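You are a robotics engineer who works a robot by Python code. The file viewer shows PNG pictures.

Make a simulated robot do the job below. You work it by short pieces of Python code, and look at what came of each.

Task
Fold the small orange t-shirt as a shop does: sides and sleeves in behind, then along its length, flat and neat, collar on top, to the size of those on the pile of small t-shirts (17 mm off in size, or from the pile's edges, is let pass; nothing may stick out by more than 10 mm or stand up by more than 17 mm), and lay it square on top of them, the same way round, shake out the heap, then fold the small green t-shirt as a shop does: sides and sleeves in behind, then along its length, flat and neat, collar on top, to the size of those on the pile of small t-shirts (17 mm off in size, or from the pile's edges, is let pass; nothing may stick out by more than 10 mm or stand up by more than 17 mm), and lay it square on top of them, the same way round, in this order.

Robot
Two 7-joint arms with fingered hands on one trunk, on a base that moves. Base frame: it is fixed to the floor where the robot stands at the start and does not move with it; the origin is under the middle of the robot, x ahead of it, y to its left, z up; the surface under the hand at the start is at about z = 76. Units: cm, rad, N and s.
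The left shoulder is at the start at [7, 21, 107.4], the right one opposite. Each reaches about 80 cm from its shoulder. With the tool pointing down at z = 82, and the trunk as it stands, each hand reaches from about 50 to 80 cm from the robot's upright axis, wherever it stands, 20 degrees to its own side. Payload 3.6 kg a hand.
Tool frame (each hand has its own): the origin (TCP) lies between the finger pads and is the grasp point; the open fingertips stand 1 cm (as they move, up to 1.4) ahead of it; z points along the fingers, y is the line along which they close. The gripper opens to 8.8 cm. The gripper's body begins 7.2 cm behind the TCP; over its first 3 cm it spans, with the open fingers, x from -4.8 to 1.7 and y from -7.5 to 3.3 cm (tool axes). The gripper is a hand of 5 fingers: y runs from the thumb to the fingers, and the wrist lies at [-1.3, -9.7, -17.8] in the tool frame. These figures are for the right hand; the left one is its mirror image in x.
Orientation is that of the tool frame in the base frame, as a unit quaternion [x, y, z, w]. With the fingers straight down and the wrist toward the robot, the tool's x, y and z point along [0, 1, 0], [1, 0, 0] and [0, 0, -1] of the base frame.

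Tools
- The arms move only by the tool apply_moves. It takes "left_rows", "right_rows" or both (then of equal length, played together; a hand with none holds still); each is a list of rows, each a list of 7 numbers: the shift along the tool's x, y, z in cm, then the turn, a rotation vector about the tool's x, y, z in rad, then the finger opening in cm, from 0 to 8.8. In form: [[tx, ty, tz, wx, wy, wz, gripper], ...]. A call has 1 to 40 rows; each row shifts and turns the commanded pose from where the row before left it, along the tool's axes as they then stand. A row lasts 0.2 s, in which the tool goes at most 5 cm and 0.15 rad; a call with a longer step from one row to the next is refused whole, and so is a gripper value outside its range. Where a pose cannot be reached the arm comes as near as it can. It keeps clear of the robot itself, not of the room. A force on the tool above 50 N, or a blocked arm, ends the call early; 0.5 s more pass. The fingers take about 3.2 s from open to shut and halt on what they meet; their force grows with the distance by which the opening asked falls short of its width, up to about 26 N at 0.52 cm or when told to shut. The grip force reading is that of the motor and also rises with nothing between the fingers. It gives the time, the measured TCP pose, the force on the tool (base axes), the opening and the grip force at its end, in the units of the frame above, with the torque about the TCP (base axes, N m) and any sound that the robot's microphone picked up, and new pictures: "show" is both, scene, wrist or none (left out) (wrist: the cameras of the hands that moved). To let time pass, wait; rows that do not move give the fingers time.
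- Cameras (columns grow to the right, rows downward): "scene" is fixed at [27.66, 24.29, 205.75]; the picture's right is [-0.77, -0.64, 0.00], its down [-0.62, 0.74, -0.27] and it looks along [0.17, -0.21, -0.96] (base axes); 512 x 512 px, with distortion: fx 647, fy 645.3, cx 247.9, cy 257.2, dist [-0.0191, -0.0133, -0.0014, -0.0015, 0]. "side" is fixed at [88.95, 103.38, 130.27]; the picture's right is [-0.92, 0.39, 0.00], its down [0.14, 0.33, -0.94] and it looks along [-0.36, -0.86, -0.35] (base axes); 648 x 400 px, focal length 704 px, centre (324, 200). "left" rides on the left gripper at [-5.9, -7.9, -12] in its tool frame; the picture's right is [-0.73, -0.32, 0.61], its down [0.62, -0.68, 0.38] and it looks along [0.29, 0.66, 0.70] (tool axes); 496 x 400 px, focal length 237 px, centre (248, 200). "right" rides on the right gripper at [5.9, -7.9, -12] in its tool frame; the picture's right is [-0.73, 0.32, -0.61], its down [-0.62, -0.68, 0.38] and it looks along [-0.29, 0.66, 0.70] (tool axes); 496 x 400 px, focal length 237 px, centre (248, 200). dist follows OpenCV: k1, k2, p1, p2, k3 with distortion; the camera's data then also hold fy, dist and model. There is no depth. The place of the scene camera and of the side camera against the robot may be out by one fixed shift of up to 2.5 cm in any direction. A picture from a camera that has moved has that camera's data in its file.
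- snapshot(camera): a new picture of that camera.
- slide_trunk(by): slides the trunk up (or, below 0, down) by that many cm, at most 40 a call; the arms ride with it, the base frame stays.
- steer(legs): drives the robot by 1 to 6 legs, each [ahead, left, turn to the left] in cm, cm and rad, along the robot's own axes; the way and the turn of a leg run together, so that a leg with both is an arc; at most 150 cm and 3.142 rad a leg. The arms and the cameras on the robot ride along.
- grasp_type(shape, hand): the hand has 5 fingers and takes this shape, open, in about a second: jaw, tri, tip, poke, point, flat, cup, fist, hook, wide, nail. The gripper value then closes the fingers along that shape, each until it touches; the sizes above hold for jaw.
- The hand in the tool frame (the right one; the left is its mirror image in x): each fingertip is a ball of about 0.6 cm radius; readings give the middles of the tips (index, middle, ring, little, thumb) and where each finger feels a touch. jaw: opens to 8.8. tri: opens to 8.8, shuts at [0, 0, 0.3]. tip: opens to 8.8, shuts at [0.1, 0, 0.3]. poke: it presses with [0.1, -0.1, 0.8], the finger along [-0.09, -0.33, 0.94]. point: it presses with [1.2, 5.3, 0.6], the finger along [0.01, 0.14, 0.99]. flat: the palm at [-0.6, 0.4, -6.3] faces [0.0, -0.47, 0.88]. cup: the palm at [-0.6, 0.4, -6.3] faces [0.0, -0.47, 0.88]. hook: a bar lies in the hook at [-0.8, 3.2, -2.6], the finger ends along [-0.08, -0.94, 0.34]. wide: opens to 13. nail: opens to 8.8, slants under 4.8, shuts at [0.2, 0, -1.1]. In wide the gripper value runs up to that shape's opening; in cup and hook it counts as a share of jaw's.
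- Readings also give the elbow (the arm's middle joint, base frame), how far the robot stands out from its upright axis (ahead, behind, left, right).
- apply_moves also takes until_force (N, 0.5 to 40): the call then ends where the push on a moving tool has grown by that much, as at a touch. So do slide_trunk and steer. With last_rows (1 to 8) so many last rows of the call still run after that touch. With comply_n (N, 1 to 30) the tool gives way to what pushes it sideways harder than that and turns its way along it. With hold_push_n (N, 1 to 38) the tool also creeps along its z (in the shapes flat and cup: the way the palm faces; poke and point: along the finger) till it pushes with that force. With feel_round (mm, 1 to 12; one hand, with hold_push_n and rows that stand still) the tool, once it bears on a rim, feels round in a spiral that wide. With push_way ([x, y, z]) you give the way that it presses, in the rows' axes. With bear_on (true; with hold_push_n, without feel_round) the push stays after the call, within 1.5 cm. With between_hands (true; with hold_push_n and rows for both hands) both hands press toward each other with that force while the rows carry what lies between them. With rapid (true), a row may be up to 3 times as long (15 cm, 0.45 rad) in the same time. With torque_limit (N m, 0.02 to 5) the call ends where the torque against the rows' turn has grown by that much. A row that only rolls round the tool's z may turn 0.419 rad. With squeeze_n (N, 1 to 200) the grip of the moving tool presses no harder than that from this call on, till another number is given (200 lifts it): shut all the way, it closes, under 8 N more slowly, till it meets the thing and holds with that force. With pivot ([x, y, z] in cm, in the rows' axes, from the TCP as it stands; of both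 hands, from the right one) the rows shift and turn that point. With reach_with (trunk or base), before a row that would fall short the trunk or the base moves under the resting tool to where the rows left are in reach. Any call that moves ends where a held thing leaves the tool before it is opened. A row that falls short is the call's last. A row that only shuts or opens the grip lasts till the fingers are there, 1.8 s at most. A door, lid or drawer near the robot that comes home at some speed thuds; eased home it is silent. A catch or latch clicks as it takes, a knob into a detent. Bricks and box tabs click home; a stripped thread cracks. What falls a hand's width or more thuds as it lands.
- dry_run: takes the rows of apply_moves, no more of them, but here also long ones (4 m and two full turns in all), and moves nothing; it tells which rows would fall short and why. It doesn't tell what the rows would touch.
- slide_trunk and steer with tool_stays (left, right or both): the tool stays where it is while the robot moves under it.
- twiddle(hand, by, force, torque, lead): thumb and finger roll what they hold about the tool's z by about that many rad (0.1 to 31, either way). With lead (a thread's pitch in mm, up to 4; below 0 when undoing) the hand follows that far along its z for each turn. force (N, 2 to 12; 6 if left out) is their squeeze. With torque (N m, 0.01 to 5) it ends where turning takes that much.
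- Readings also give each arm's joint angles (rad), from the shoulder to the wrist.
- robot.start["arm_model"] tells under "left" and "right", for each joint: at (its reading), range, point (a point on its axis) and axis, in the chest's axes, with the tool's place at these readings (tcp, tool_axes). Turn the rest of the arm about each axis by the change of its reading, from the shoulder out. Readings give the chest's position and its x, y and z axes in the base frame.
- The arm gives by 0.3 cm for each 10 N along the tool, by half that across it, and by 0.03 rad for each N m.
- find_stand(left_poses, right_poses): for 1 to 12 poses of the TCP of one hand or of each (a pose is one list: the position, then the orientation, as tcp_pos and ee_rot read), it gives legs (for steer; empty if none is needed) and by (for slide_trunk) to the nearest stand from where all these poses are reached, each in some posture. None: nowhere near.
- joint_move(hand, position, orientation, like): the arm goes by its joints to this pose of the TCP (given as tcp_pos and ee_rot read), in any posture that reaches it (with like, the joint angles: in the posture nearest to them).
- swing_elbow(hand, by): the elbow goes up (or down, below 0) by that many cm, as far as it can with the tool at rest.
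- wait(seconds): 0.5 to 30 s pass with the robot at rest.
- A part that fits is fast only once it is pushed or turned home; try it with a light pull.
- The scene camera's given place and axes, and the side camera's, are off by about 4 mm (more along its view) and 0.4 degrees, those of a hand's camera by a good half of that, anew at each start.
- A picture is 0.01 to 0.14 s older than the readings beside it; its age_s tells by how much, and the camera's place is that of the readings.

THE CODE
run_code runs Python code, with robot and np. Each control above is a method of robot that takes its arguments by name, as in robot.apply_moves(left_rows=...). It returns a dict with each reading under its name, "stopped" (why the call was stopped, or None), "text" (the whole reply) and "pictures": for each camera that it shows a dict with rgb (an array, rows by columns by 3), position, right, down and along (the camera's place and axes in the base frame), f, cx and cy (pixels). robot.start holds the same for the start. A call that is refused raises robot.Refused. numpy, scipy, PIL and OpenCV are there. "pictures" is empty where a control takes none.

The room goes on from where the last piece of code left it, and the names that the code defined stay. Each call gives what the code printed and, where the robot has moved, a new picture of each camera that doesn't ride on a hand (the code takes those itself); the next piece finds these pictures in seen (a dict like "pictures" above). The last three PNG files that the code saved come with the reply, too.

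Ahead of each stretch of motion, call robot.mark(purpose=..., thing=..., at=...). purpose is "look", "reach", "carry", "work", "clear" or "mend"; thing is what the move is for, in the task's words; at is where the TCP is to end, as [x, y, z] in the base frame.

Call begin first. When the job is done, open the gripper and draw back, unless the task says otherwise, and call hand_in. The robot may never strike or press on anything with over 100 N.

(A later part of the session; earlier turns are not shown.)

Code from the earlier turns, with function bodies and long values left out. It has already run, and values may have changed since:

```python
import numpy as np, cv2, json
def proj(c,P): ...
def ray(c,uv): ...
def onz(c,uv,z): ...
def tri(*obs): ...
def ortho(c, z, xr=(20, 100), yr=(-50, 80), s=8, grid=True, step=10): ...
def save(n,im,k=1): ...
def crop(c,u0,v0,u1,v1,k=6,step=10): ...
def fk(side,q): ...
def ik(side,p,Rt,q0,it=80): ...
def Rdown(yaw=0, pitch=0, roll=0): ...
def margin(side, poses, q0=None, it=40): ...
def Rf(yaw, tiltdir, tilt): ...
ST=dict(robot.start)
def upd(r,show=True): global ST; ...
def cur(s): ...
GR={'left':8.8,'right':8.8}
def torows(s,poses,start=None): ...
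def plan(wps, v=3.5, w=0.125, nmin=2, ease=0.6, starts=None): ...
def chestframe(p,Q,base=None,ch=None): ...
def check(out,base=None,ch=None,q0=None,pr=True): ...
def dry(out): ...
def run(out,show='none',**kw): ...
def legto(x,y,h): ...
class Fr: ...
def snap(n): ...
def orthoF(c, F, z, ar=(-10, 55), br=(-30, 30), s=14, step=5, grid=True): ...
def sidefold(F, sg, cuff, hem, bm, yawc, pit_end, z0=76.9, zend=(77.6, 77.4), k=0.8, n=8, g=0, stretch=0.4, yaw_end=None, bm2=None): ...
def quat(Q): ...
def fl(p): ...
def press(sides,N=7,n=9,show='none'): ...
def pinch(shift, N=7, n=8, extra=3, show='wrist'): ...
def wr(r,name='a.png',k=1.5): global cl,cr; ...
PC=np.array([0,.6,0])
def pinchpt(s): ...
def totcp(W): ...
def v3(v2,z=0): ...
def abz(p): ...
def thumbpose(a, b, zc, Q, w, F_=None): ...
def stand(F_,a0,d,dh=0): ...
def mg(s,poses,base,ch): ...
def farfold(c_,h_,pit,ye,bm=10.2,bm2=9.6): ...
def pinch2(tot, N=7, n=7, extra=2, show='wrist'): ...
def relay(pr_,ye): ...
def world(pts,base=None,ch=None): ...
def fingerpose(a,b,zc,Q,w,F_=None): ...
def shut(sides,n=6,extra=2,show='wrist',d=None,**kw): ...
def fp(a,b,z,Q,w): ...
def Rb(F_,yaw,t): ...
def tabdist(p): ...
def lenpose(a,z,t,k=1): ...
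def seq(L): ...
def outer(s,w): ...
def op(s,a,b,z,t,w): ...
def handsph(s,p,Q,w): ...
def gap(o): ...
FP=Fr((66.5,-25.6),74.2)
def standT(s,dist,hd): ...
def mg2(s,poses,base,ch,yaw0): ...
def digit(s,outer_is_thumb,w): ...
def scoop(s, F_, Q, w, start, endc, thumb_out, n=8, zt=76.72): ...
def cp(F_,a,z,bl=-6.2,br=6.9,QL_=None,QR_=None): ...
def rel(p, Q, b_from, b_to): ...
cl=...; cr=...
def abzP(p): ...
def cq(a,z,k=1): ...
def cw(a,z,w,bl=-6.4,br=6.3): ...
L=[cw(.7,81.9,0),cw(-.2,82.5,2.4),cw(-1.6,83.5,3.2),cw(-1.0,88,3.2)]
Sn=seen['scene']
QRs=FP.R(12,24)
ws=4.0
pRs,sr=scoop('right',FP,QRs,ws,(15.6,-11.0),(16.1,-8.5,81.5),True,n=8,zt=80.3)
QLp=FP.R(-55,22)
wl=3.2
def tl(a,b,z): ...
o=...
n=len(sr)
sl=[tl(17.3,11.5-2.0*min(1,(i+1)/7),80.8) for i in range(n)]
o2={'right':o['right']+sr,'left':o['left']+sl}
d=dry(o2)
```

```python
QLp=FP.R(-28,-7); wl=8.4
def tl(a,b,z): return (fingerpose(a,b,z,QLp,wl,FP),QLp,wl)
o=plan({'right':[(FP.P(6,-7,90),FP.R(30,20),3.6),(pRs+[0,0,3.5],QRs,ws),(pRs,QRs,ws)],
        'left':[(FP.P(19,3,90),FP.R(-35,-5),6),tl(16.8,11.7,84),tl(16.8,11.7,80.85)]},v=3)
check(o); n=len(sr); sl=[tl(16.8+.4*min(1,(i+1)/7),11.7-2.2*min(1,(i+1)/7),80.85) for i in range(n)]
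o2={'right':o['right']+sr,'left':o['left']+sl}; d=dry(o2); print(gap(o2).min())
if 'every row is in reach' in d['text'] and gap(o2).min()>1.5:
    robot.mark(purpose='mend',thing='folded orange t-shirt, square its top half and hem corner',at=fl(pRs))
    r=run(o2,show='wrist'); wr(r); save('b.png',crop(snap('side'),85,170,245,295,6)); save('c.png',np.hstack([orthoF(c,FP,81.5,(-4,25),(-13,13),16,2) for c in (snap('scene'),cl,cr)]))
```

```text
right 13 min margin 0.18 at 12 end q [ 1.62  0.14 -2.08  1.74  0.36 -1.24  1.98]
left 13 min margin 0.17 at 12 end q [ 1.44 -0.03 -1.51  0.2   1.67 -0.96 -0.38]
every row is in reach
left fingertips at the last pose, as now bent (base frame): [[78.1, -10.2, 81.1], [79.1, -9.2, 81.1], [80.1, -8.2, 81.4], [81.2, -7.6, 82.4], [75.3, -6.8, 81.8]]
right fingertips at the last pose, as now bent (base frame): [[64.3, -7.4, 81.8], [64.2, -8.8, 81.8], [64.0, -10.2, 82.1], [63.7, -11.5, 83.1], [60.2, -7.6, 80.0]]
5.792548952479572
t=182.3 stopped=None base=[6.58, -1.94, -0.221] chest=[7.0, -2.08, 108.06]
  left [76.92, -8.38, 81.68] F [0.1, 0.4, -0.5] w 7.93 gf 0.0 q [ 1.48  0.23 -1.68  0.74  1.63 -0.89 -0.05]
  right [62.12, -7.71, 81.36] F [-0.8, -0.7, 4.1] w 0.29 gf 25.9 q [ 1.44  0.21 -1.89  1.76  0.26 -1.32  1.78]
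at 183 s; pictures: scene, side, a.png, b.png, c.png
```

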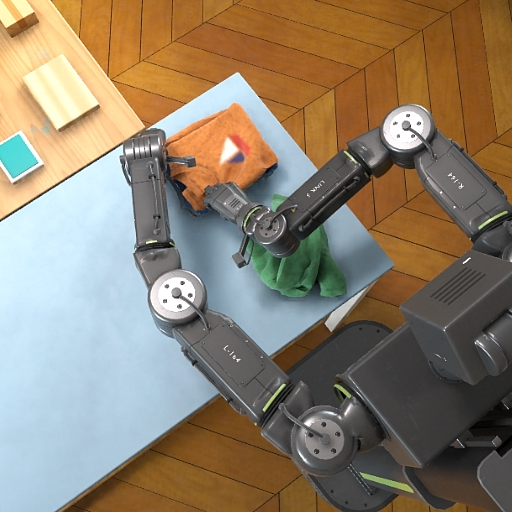

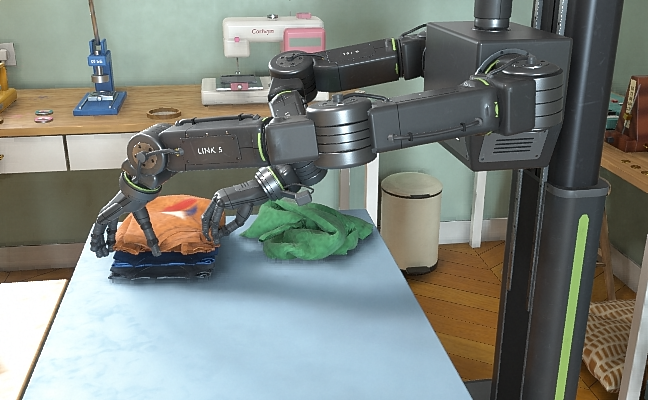

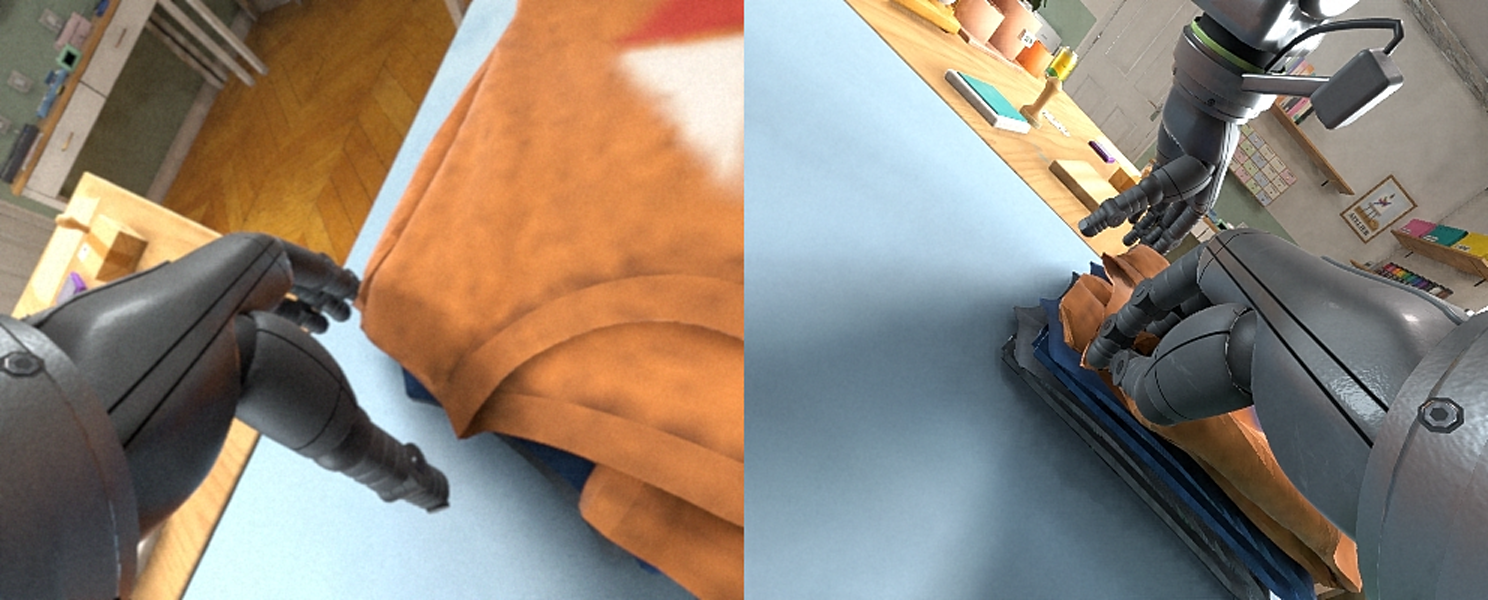

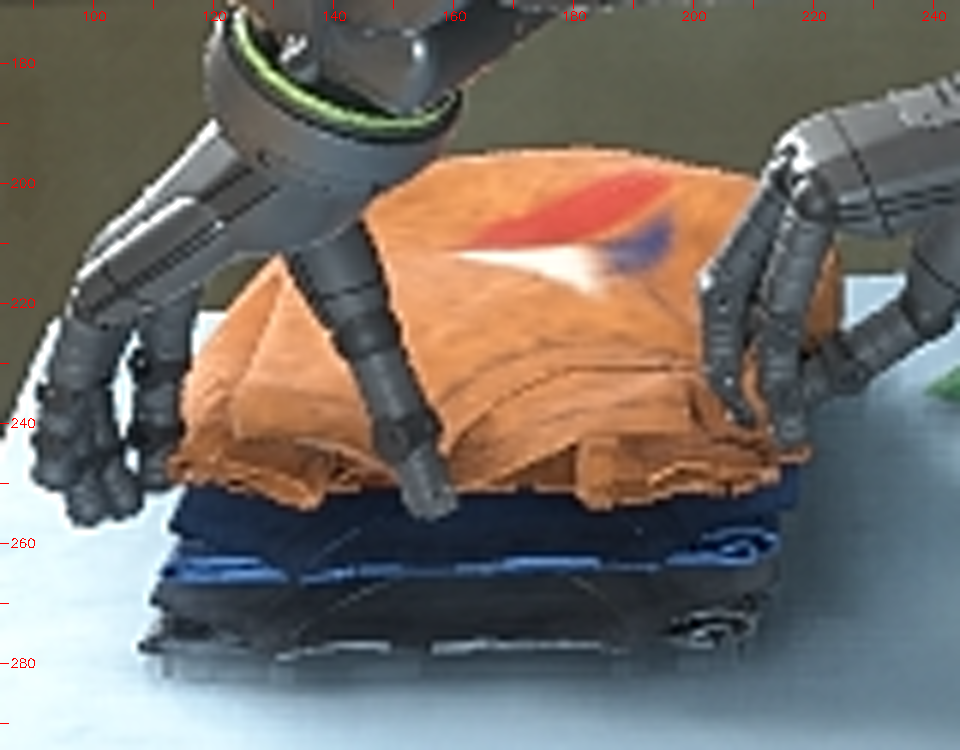

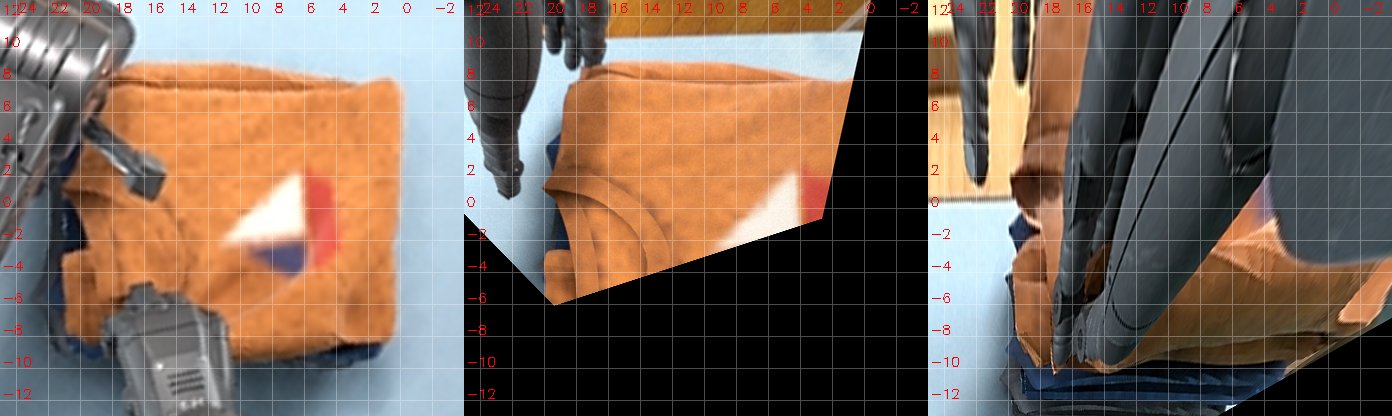

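```python
import inspect
sc=snap('scene'); sd=snap('side'); cl=snap('left'); cr=snap('right')
save('a.png',np.hstack([cl['rgb'],cr['rgb']]),1.6)
save('b.png',orthoF(sc,FP,82,(-8,30),(-16,16),22))
save('c.png',np.hstack([cv2.resize(sc['rgb'],(800,800)),cv2.resize(sd['rgb'],(1296,800))]))
print({k:v for k,v in ST.items() if k not in('text','pictures')})
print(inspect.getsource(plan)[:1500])
```

```text
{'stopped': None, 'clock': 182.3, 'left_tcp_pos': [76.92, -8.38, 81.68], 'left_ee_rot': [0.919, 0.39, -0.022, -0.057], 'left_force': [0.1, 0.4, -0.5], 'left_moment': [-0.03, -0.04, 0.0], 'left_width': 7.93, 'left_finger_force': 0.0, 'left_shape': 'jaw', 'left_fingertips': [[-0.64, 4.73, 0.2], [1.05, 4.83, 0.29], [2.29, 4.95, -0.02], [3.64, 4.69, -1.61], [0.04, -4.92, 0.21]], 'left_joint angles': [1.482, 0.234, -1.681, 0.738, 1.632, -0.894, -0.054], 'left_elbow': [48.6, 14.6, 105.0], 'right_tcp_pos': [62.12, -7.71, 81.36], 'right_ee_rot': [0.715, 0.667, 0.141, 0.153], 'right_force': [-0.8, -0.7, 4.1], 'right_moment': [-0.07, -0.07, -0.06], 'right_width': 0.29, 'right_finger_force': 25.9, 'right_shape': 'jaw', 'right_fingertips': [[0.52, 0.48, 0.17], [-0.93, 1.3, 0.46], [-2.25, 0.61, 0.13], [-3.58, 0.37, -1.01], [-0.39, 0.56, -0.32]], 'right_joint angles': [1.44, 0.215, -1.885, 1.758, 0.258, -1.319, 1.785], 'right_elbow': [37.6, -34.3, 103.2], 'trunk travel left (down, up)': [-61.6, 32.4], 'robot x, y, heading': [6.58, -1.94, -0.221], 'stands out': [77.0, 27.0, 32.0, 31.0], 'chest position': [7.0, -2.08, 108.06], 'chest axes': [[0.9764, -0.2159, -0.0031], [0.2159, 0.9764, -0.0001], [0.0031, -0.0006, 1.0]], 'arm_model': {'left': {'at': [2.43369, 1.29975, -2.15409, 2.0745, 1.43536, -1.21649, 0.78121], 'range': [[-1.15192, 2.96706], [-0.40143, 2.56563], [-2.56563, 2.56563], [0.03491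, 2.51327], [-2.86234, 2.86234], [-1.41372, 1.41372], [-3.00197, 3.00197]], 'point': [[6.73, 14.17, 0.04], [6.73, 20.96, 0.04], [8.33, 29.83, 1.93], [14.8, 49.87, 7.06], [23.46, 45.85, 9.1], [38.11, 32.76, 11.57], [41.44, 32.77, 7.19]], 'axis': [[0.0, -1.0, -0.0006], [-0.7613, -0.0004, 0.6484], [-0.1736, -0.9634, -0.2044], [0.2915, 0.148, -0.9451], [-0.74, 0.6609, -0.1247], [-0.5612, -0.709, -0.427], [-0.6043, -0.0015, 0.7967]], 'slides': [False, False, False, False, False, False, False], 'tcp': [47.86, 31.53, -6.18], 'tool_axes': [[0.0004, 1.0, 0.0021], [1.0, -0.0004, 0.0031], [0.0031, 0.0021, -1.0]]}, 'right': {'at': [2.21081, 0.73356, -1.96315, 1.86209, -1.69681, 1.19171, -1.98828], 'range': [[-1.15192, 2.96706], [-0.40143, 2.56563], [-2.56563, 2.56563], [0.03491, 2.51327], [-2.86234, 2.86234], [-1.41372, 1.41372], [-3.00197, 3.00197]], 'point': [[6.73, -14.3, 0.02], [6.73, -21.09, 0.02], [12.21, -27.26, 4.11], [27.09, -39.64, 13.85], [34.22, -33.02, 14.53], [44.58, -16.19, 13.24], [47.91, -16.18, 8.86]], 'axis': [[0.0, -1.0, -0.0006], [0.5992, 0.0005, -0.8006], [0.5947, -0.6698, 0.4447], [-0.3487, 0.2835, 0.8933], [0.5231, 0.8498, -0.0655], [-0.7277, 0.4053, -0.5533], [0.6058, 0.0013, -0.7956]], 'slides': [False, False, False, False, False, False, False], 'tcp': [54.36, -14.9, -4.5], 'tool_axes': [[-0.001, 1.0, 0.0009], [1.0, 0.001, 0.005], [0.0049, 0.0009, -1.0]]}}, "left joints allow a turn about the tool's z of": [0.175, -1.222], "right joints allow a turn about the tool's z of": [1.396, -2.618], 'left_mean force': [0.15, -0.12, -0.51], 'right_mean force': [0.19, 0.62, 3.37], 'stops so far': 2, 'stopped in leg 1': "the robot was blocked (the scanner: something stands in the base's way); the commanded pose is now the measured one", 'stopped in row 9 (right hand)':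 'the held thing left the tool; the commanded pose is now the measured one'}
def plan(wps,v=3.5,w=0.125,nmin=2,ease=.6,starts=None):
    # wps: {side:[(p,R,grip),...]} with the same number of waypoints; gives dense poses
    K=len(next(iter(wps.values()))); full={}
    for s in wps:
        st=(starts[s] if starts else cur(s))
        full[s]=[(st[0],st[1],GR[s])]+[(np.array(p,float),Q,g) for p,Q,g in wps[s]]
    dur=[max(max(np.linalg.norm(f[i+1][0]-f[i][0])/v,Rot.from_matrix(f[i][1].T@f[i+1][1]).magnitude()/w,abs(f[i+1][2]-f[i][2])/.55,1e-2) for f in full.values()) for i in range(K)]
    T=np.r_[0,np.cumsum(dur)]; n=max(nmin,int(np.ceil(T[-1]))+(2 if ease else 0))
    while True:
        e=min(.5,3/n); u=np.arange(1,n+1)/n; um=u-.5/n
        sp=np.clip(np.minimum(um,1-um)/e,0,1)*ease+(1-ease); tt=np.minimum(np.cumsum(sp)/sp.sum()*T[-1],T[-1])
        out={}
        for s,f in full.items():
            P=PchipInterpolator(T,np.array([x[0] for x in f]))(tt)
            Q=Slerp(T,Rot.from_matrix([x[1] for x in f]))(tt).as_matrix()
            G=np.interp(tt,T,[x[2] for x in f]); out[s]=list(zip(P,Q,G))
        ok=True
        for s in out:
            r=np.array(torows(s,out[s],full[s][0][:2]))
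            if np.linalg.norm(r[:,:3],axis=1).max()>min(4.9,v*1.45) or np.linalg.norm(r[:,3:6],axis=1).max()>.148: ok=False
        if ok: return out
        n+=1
at 183 s; pictures: a.png, b.png
```

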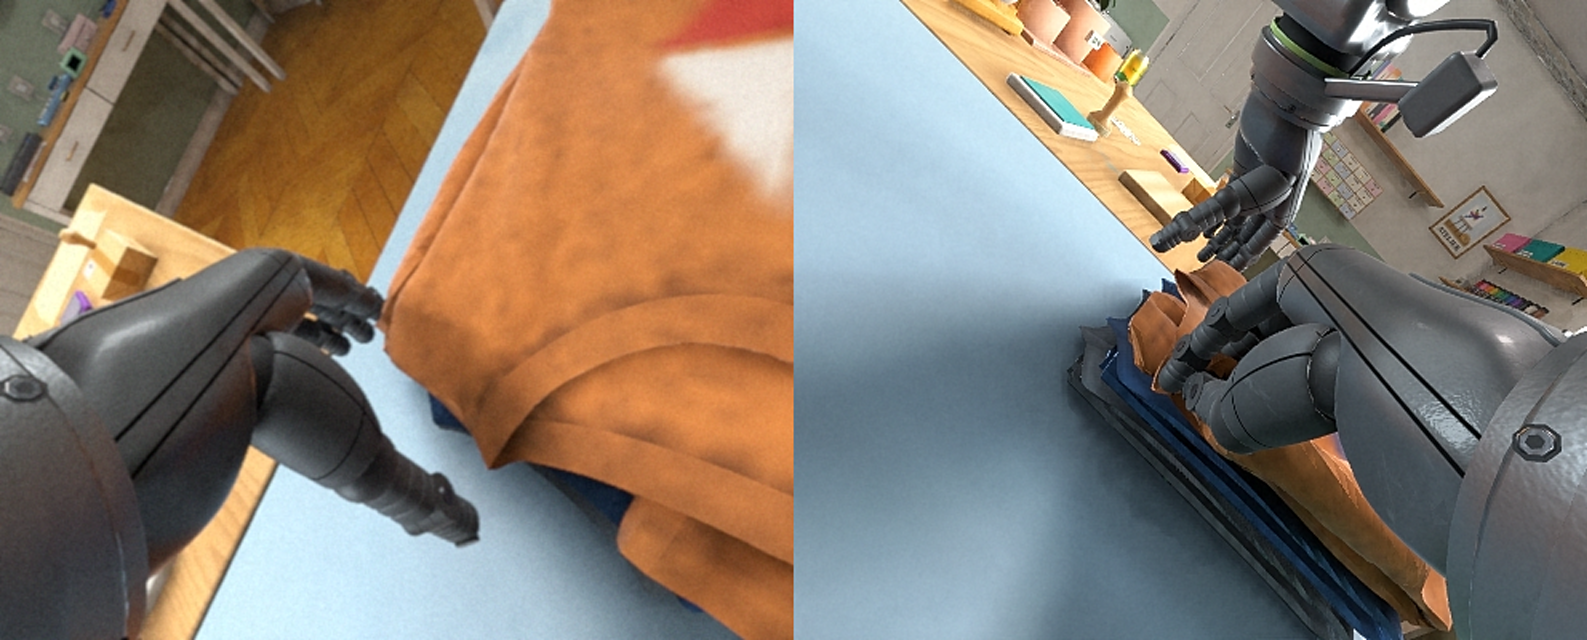

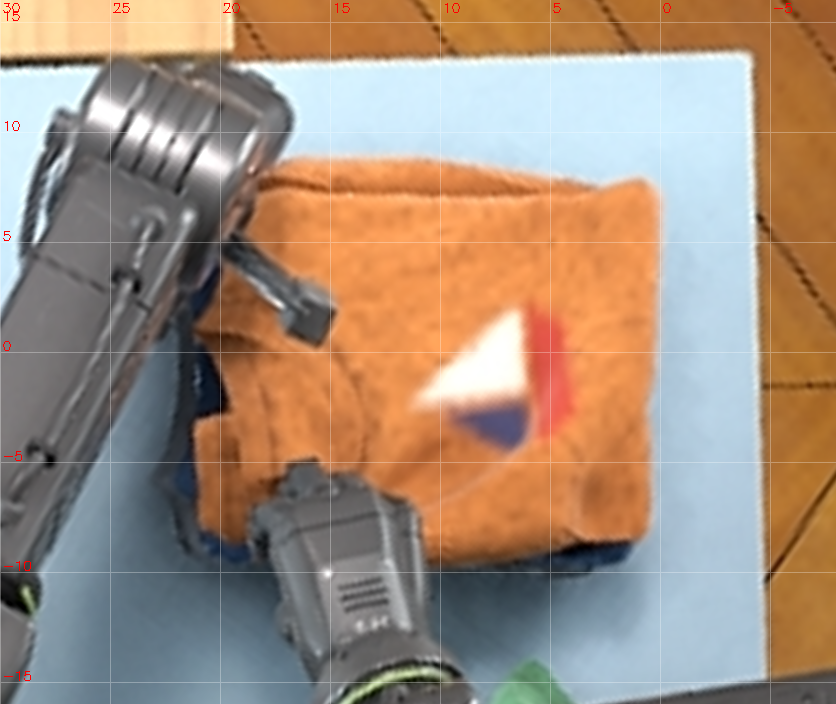

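```python
save('a.png',sd['rgb'],2)
save('b.png',sc['rgb'],2)
save('c.png',cr['rgb'][130:400,120:450],4)
print(abzP(pinchpt('right')),abzP(cur('left')[0]),PC, GR)
```

```text
[16.13 -8.55 81.6 ] [19.41  5.34 81.68] [0.  0.6 0. ] {'left': 8.4, 'right': 0.0}
at 183 s; pictures: a.png, b.png, c.png
```

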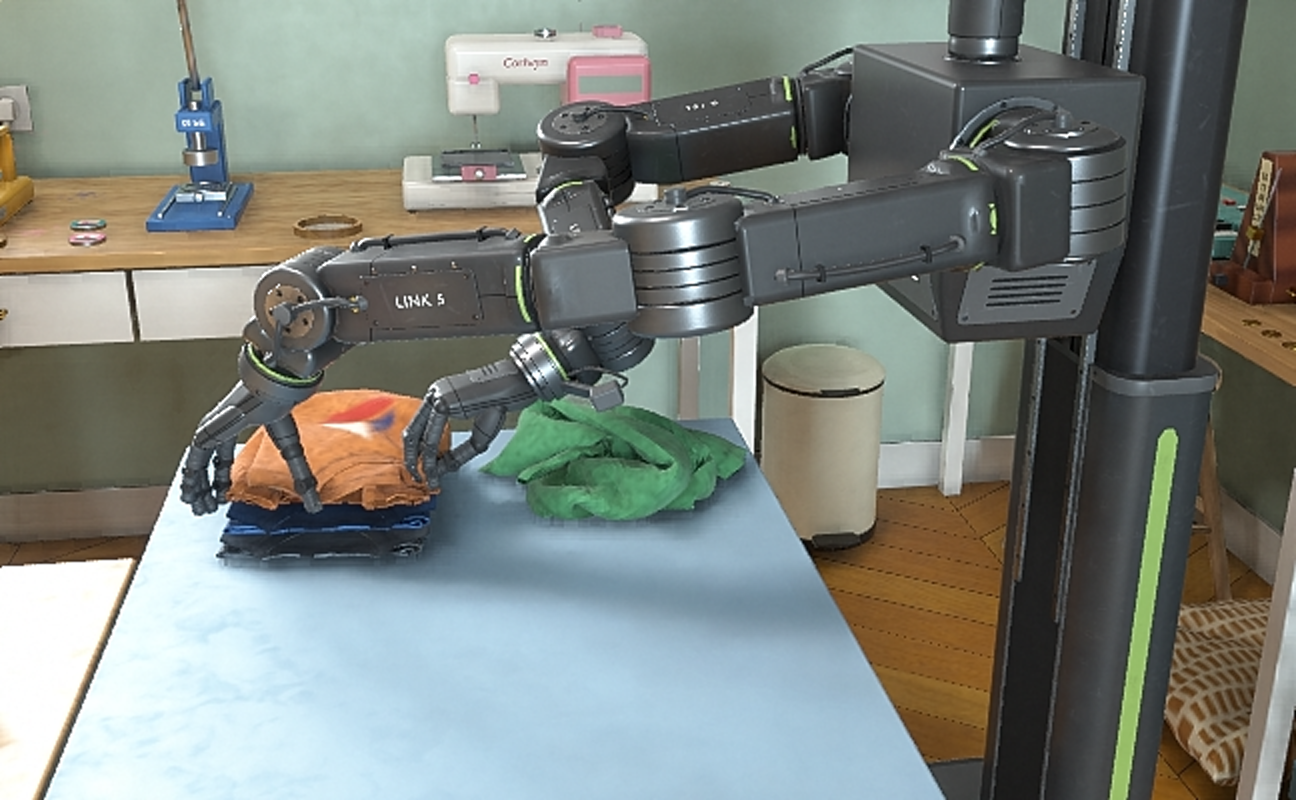

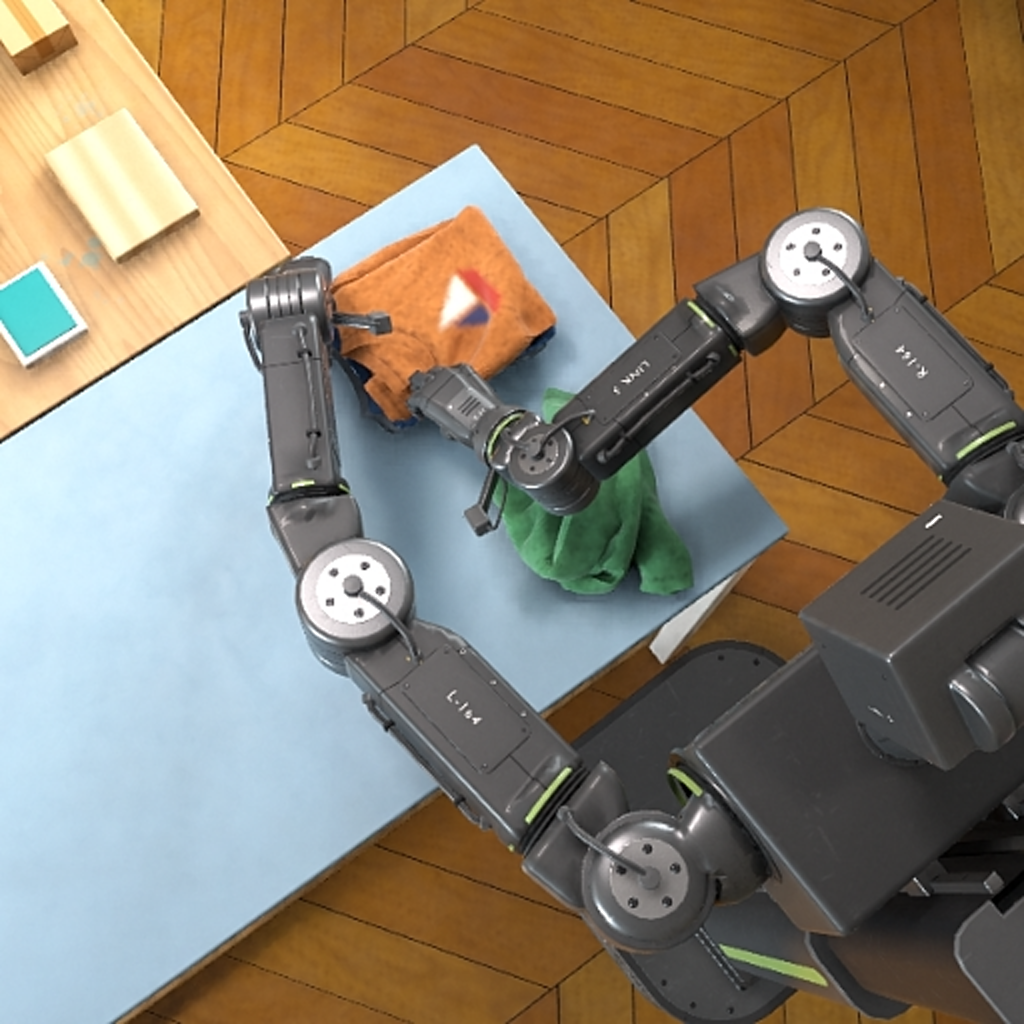

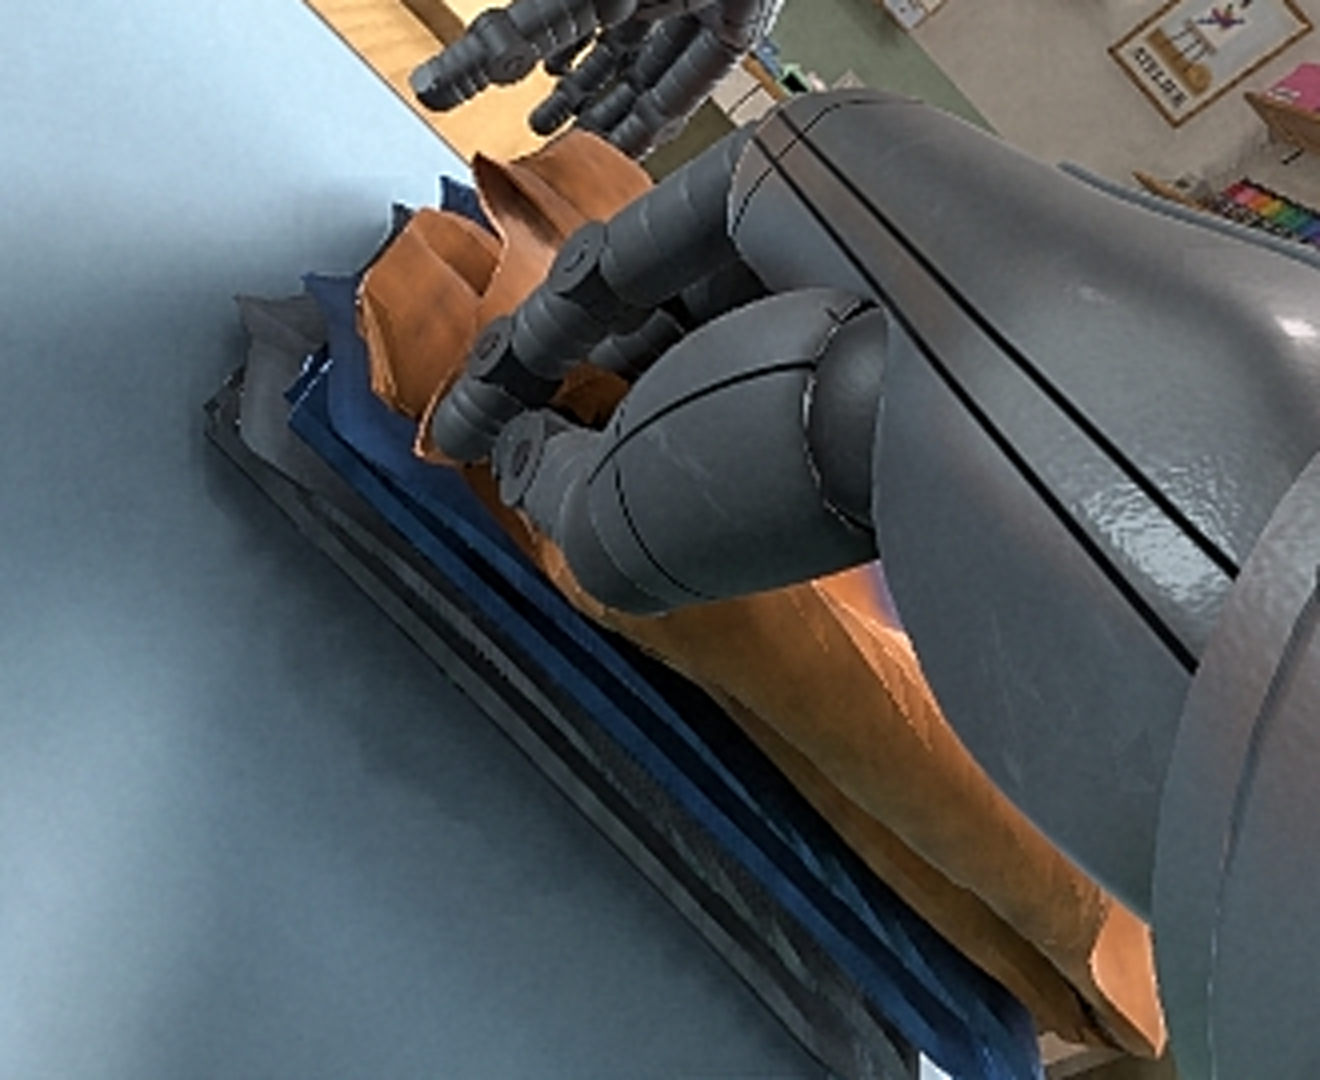

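```python
for yaw in (-55,-70,-85):
  for pit in (25,35,45,55):
    Q=FP.R(yaw,pit); w=4.0
    W={'left':[(FP.P(21.5,6.5,82.3),FP.R(-32,-2),8.0),(thumbpose(23,4.5,82.5,Q,w,FP),Q,w),(thumbpose(17.5,4.5,81.8,Q,w,FP),Q,w),(thumbpose(20,7.5,84,Q,0,FP),Q,0)]}
    o=plan(W); r=check(o,pr=False); m,q=r['left']; print(yaw,pit,len(m),m.min().round(2),m[-8:].min().round(2),np.round(q,2))
```

```text
-55 25 20 0.47 0.47 [ 1.17  0.25 -0.8   0.59  1.77 -0.94 -1.16]
-55 35 20 0.47 0.47 [ 1.06  0.25 -0.58  0.63  1.79 -0.94 -1.32]
-55 45 20 0.42 0.42 [ 1.    0.2  -0.36  0.58  1.83 -0.99 -1.52]
-55 55 21 0.33 0.33 [ 1.01  0.14 -0.18  0.4   1.93 -1.09 -1.77]
-70 25 20 -1.99 -1.99 [ 1.35  0.11 -0.97  0.12  2.08 -1.21 -1.58]
-70 35 20 -2.17 -2.17 [ 1.26  0.17 -0.84  0.22  2.15 -1.21 -1.65]
-70 45 21 -2.58 -2.58 [ 1.19  0.2  -0.75  0.27  2.25 -1.22 -1.73]
-70 55 22 -3.5 -3.5 [ 1.13  0.2  -0.68  0.26  2.38 -1.27 -1.84]
-85 25 20 -4.97 -4.97 [ 1.39  0.09 -1.42  0.05  2.53 -1.39 -1.74]
-85 35 21 -5.5 -5.5 [ 1.3   0.26 -1.31  0.35  2.58 -1.3  -1.72]
-85 45 22 -5.82 -5.82 [ 1.24  0.27 -1.19  0.35  2.63 -1.32 -1.77]
-85 55 23 -7.48 -7.48 [ 1.17  0.28 -1.06  0.35  2.67 -1.34 -1.82]
at 183 s; pictures: none, as the robot has not moved
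```

```python
QLs=FP.R(-58,40); w=4.0
p0=pinchpt('right')
def rp(a,b,z,pit,yaw=12): Q=FP.R(yaw,pit); return (FP.P(a,b,z)-Q@PC,Q,0)
W={'left':[(FP.P(20.6,6.6,82.3),FP.R(-29,-6),8.4),(FP.P(22.5,6.0,85.0),FP.R(-40,12),6.5),(thumbpose(24.5,3.0,83.2,QLs,w,FP),QLs,w)],
   'right':[rp(16.15,-8.5,81.9,24),rp(16.6,-8.0,83.8,29),rp(17.4,-6.6,84.4,34)]}
o=plan(W,v=2); check(o); print(gap(o).round(1)); dry(o)
```

```text
left 12 min margin 0.45 at 11 end q [ 0.93  0.41 -0.59  0.88  1.95 -0.97 -1.33]
right 12 min margin 0.11 at 11 end q [ 1.63  0.09 -2.12  1.72  0.22 -1.31  2.07]
[ 6.5  6.9  6.7  6.6  6.8  7.1  7.9  8.8  9.7 10.5 10.5 10.1]
every row is in reach
left fingertips at the last pose, as now bent (base frame): [[77.1, -8.4, 88.0], [78.6, -8.0, 87.9], [79.8, -7.5, 88.2], [80.8, -6.0, 89.3], [75.5, -1.1, 81.8]]
right fingertips at the last pose, as now bent (base frame): [[65.0, -6.5, 84.0], [65.8, -8.1, 84.3], [64.8, -9.4, 84.2], [64.0, -10.7, 85.0], [64.7, -7.5, 84.5]]
at 183 s; pictures: scene, side
```

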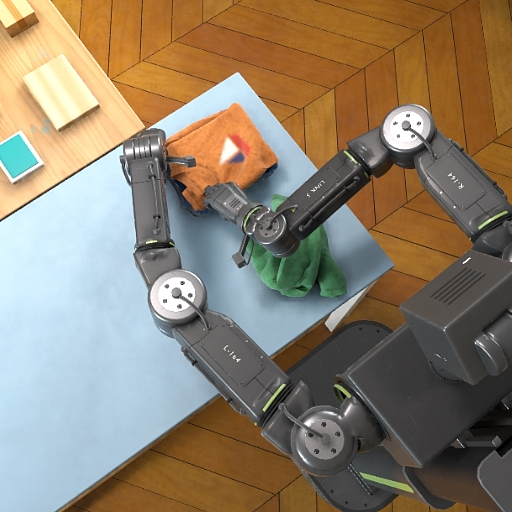

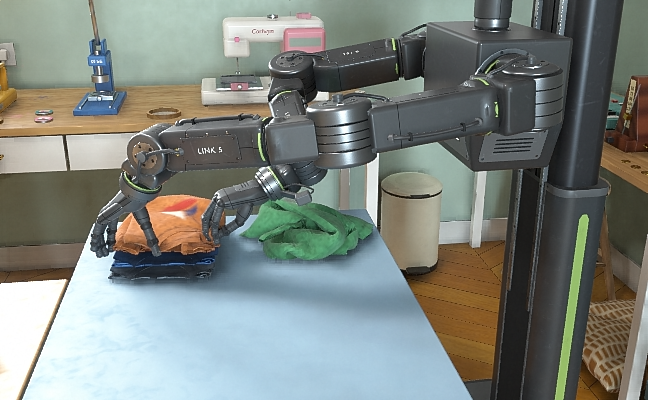

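```python
robot.mark(purpose='mend',thing='small orange t-shirt (draw the top half square on the pile)',at=fl(o['left'][-1][0]))
r=run(o,'both'); wr(r,'a.png',1.6)
sc=r['pictures']['scene']; sd=snap('side')
save('b.png',orthoF(sc,FP,82.5,(-8,30),(-16,16),22))
save('c.png',crop(sd,70,150,290,300,5))
```

```text
t=186.5 stopped=None base=[6.58, -1.94, -0.221] chest=[7.05, -2.02, 107.99]
  left [76.54, -4.61, 85.1] F [1.6, -1.7, 3.1] w 3.95 gf 0.1 q [ 1.02  0.52 -0.9   0.92  2.25 -0.84 -1.39]
  right [64.42, -7.15, 83.93] F [0.0, 0.3, -0.3] w 0.26 gf 25.7 q [ 1.45  0.19 -1.91  1.73  0.1  -1.34  1.85]
at 189 s; pictures: scene, side, a.png, b.png, c.png
```

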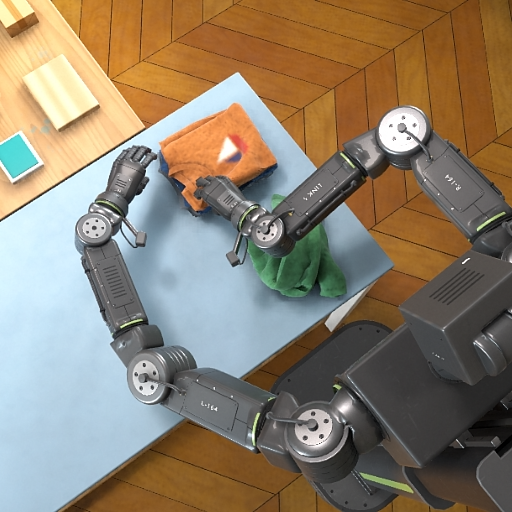

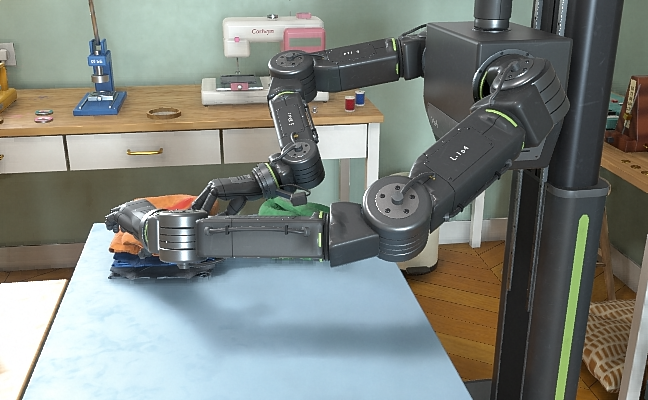

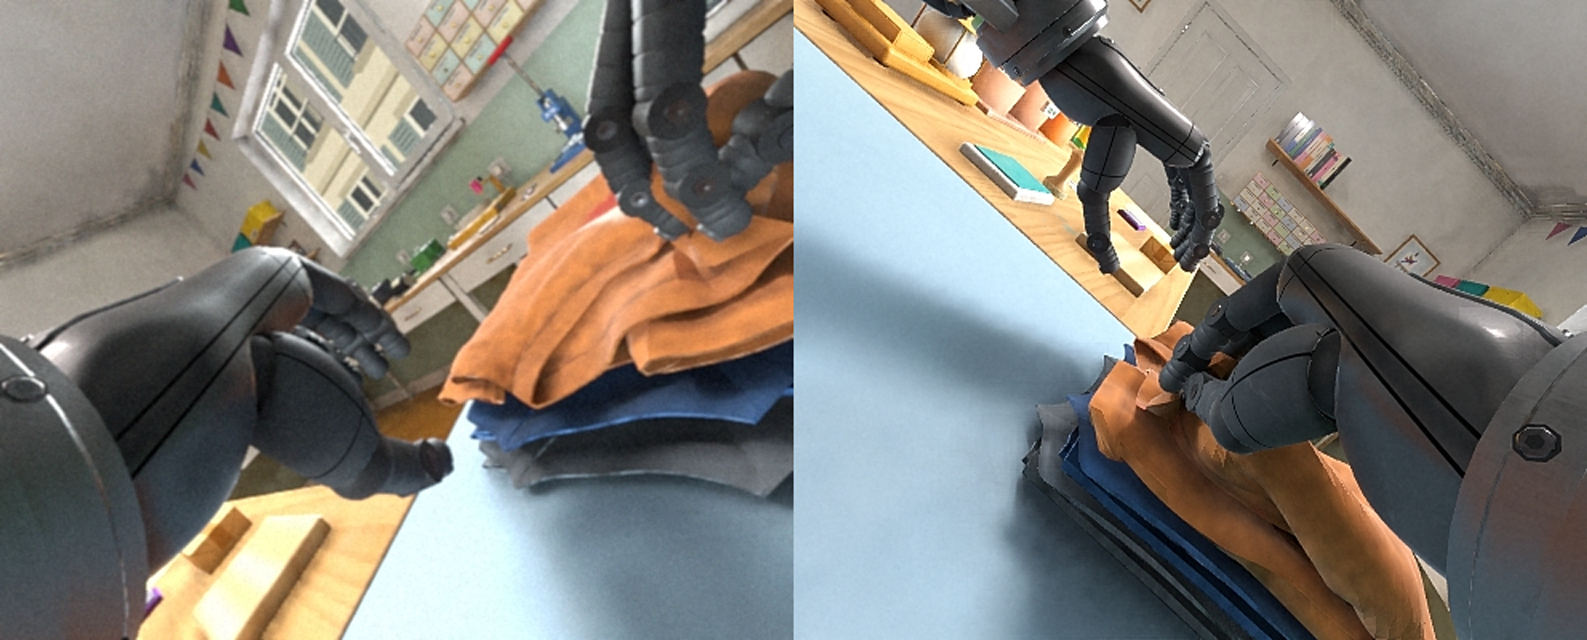

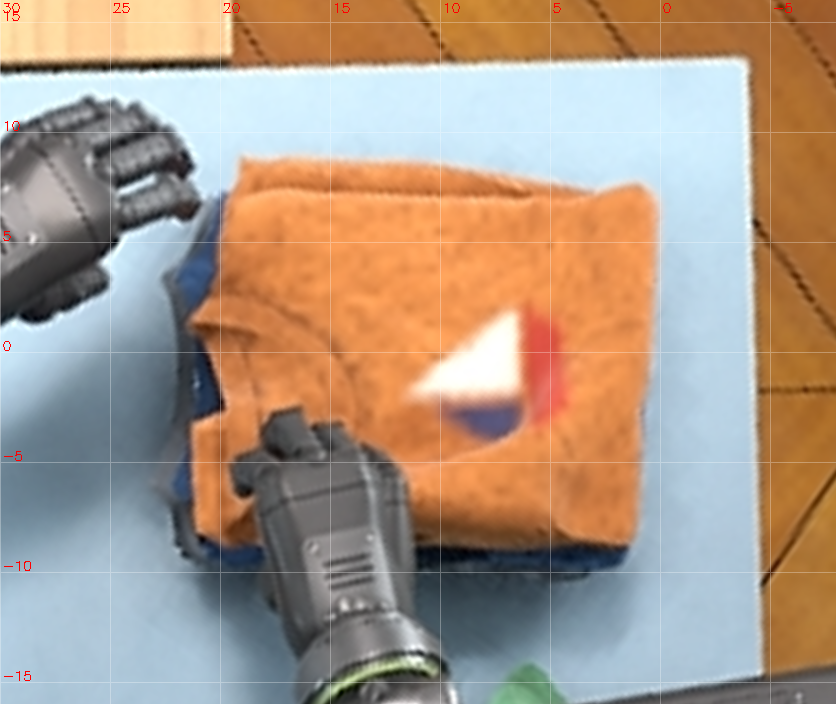

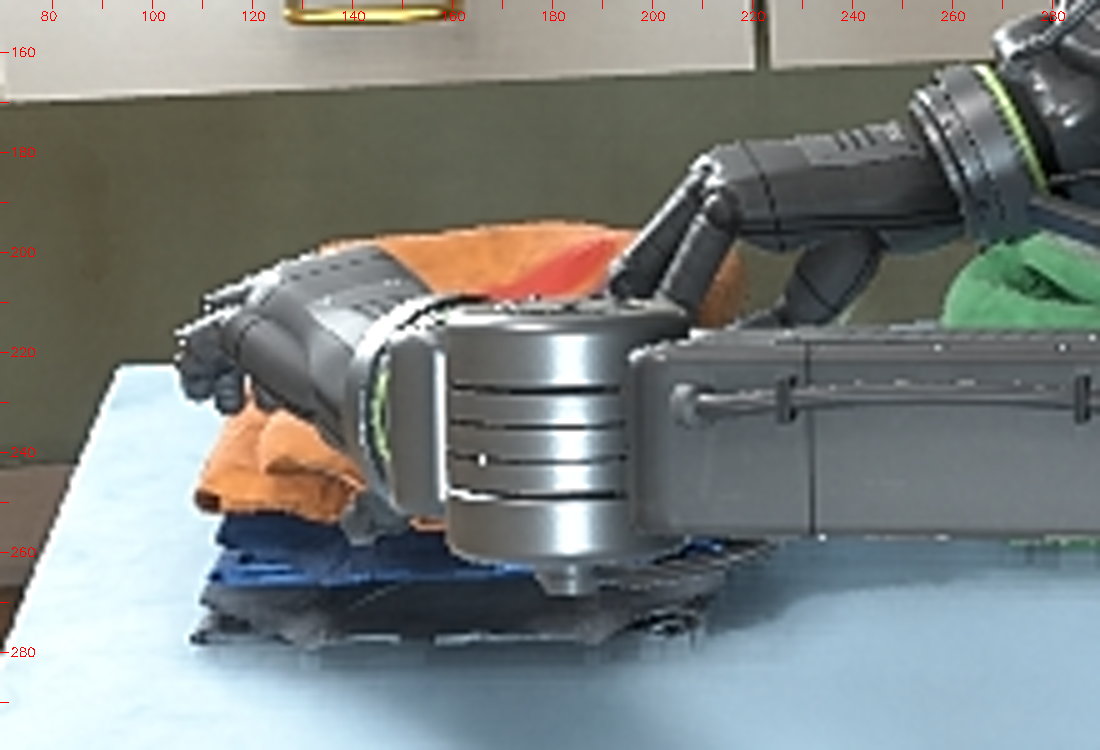

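```python
save('a.png',crop(cl,260,160,420,320,7))
save('b.png',crop(cr,170,180,290,300,8))
```

```text
at 189 s; pictures: a.png, b.png
```

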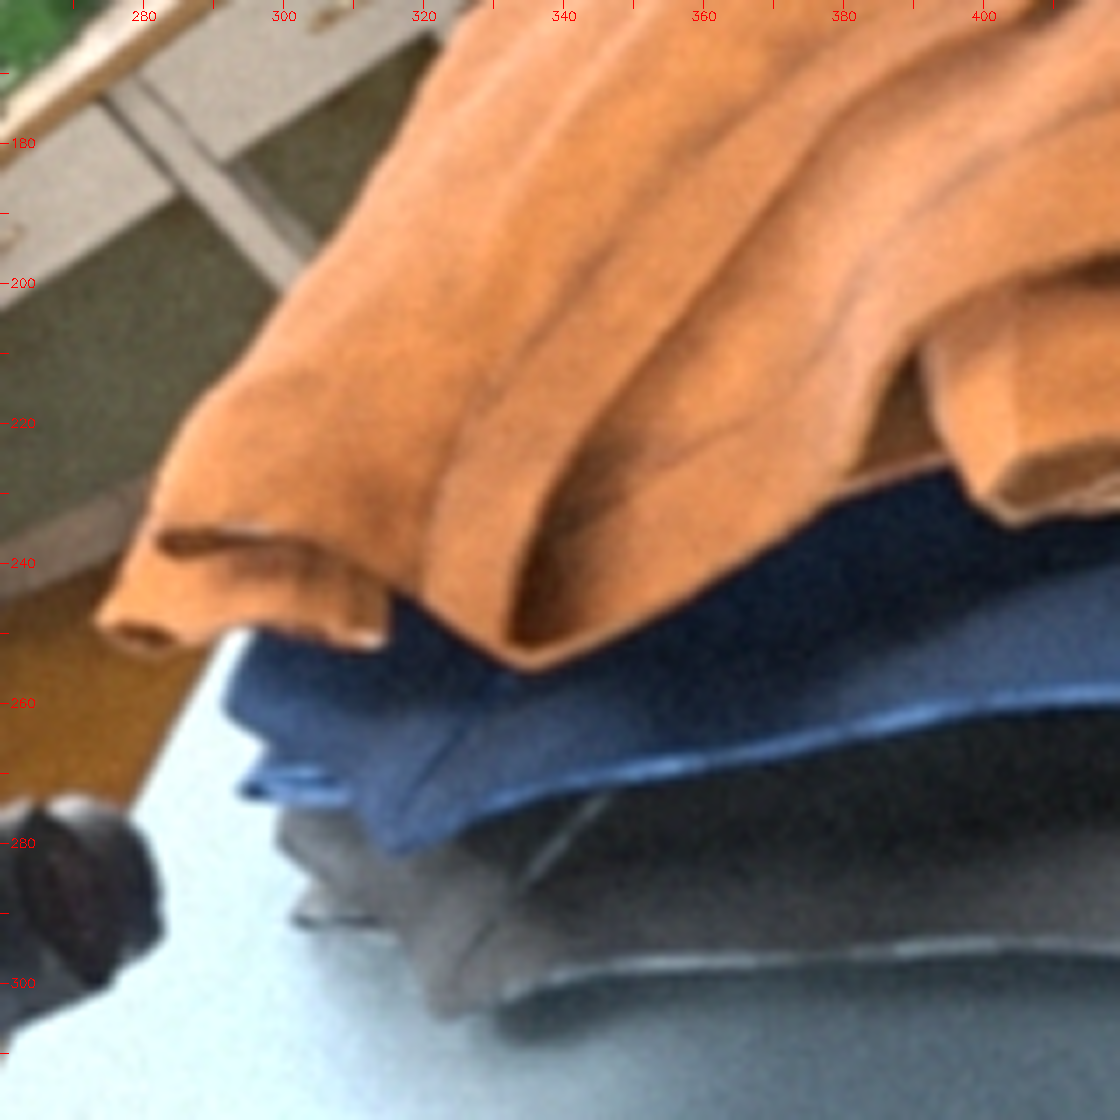

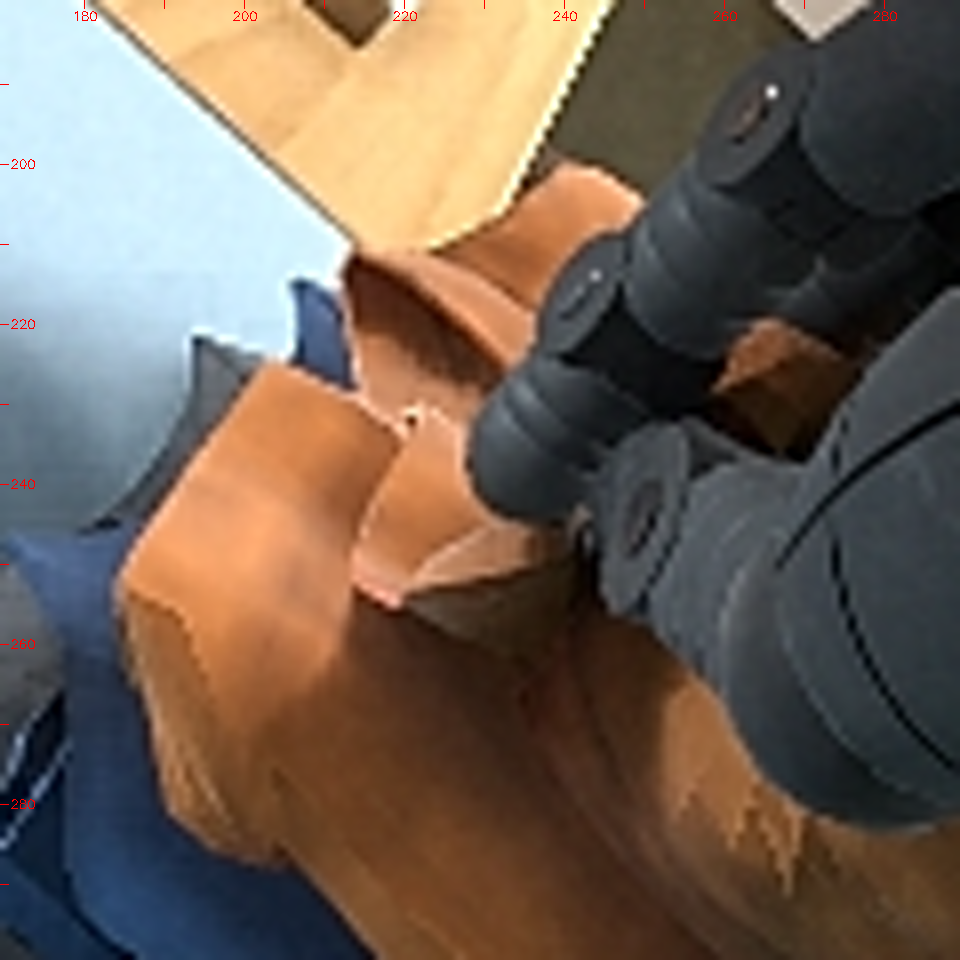

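```python
def T(n,*obs):
    p,e=tri(*obs); print(n,abzP(p).round(2),np.round(e,2)); return p
T('orange far neck',(cl,(335.5,254.5)),(cr,(213,211.5)))
T('blue far neck',(cl,(316,281.5)),(cr,(206,215)))
T('grey far neck',(cl,(324,304.5)),(cr,(193.5,222)))
T('near flap inner corner top',(cl,(405,226)),(cr,(203,225)))
T('far shoulder top',(cl,(282,235)),(cr,(241,200.5)))
# scene assisted
def scuv(a,b,z): return proj(sc,FP.P(a,b,z)[None])[0]
for n,(a,b),uv in (('neck',(21.2,1.3),(335.5,254.5)),('shoulder',(19.2,7.0),(282,236)),('hem far',(19.0,8.8),(273.5,249))):
    u=scuv(a,b,82.5); c2=dict(sc); c2['position']=np.array(sc['position'])-1.2*np.r_[FP.a[:2],0]+.15*np.r_[FP.b[:2],0]
    T(n+' scene',(cl,uv),(c2,u))
for uv in ((314,251),(314,244),(380,230),(300,238),(296,249)):
    print(uv,[abzP(onz(cl,uv,z)).round(1) for z in (80.5,81.3,82)])
```

```text
orange far neck [19.98  2.03 80.9 ] [0.21 0.21]
blue far neck [20.21  5.28 78.91] [0.09 0.09]
grey far neck [20.73  5.89 76.91] [0.07 0.07]
near flap inner corner top [19.83 -2.86 81.34] [0.1 0.1]
far shoulder top [18.31  6.71 82.8 ] [0.08 0.08]
neck scene [19.72  2.3  80.46] [0.02 0.02]
shoulder scene [17.99  7.17 82.46] [0. 0.]
hem far scene [17.72  9.58 81.39] [0.12 0.12]
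(314, 251) [array([18.7,  4.7, 80.5]), array([19.8,  3.5, 81.3]), array([20.9,  2.5, 82. ])]
(314, 244) [array([17.7,  5.1, 80.5]), array([19. ,  3.9, 81.3]), array([20.1,  2.8, 82. ])]
(380, 230) [array([18.5, -0.8, 80.5]), array([19.6, -1.5, 81.3]), array([20.7, -2.1, 82. ])]
(300, 238) [array([16. ,  7.8, 80.5]), array([17.4,  6.3, 81.3]), array([18.6,  5. , 82. ])]
(296, 249) [array([17.6,  7.4, 80.5]), array([18.9,  6. , 81.3]), array([20. ,  4.7, 82. ])]
at 189 s; pictures: none, as the robot has not moved
```

```python
QLd=FP.R(-40,4)
W={'left':[(FP.P(18.5,3.6,85.0),FP.R(-45,14),2.2),(FP.P(16.3,2.6,84.0),QLd,1.6),(FP.P(16.2,2.5,82.45),QLd,1.6)]}
o=plan(W,v=2); check(o); o2=dict(o); o2['right']=[(cur('right')[0],cur('right')[1],0)]*len(o['left']); print(gap(o2).round(1))
r=robot.dry_run(left_rows=torows('left',o['left'])); print(r['text'][:60])
if 'every row is in reach' in r['text'] and gap(o2).min()>1.5:
    robot.mark(purpose='mend',thing='small orange t-shirt (stroke the far shoulder outward)',at=fl(o['left'][-1][0]))
    o['left']+= [o['left'][-1]]*2
    r=run(o,'wrist'); cr=snap('right'); cl=r['pictures']['left']; save('a.png',np.hstack([cl['rgb'],cr['rgb']]),1.6); print(ST['left_mean force'])
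    sd=snap('side'); save('c.png',crop(sd,70,150,290,300,5))
```

```text
left 9 min margin 0.59 at 0 end q [ 1.36  0.42 -1.47  1.12  1.44 -0.78 -0.08]
[ 9.8  9.4  7.6  5.6  3.8  2.4  1.6  1.  -0. ]
every row is in reach
left fingertips at the last pose, as n
at 193 s; pictures: scene, side
```

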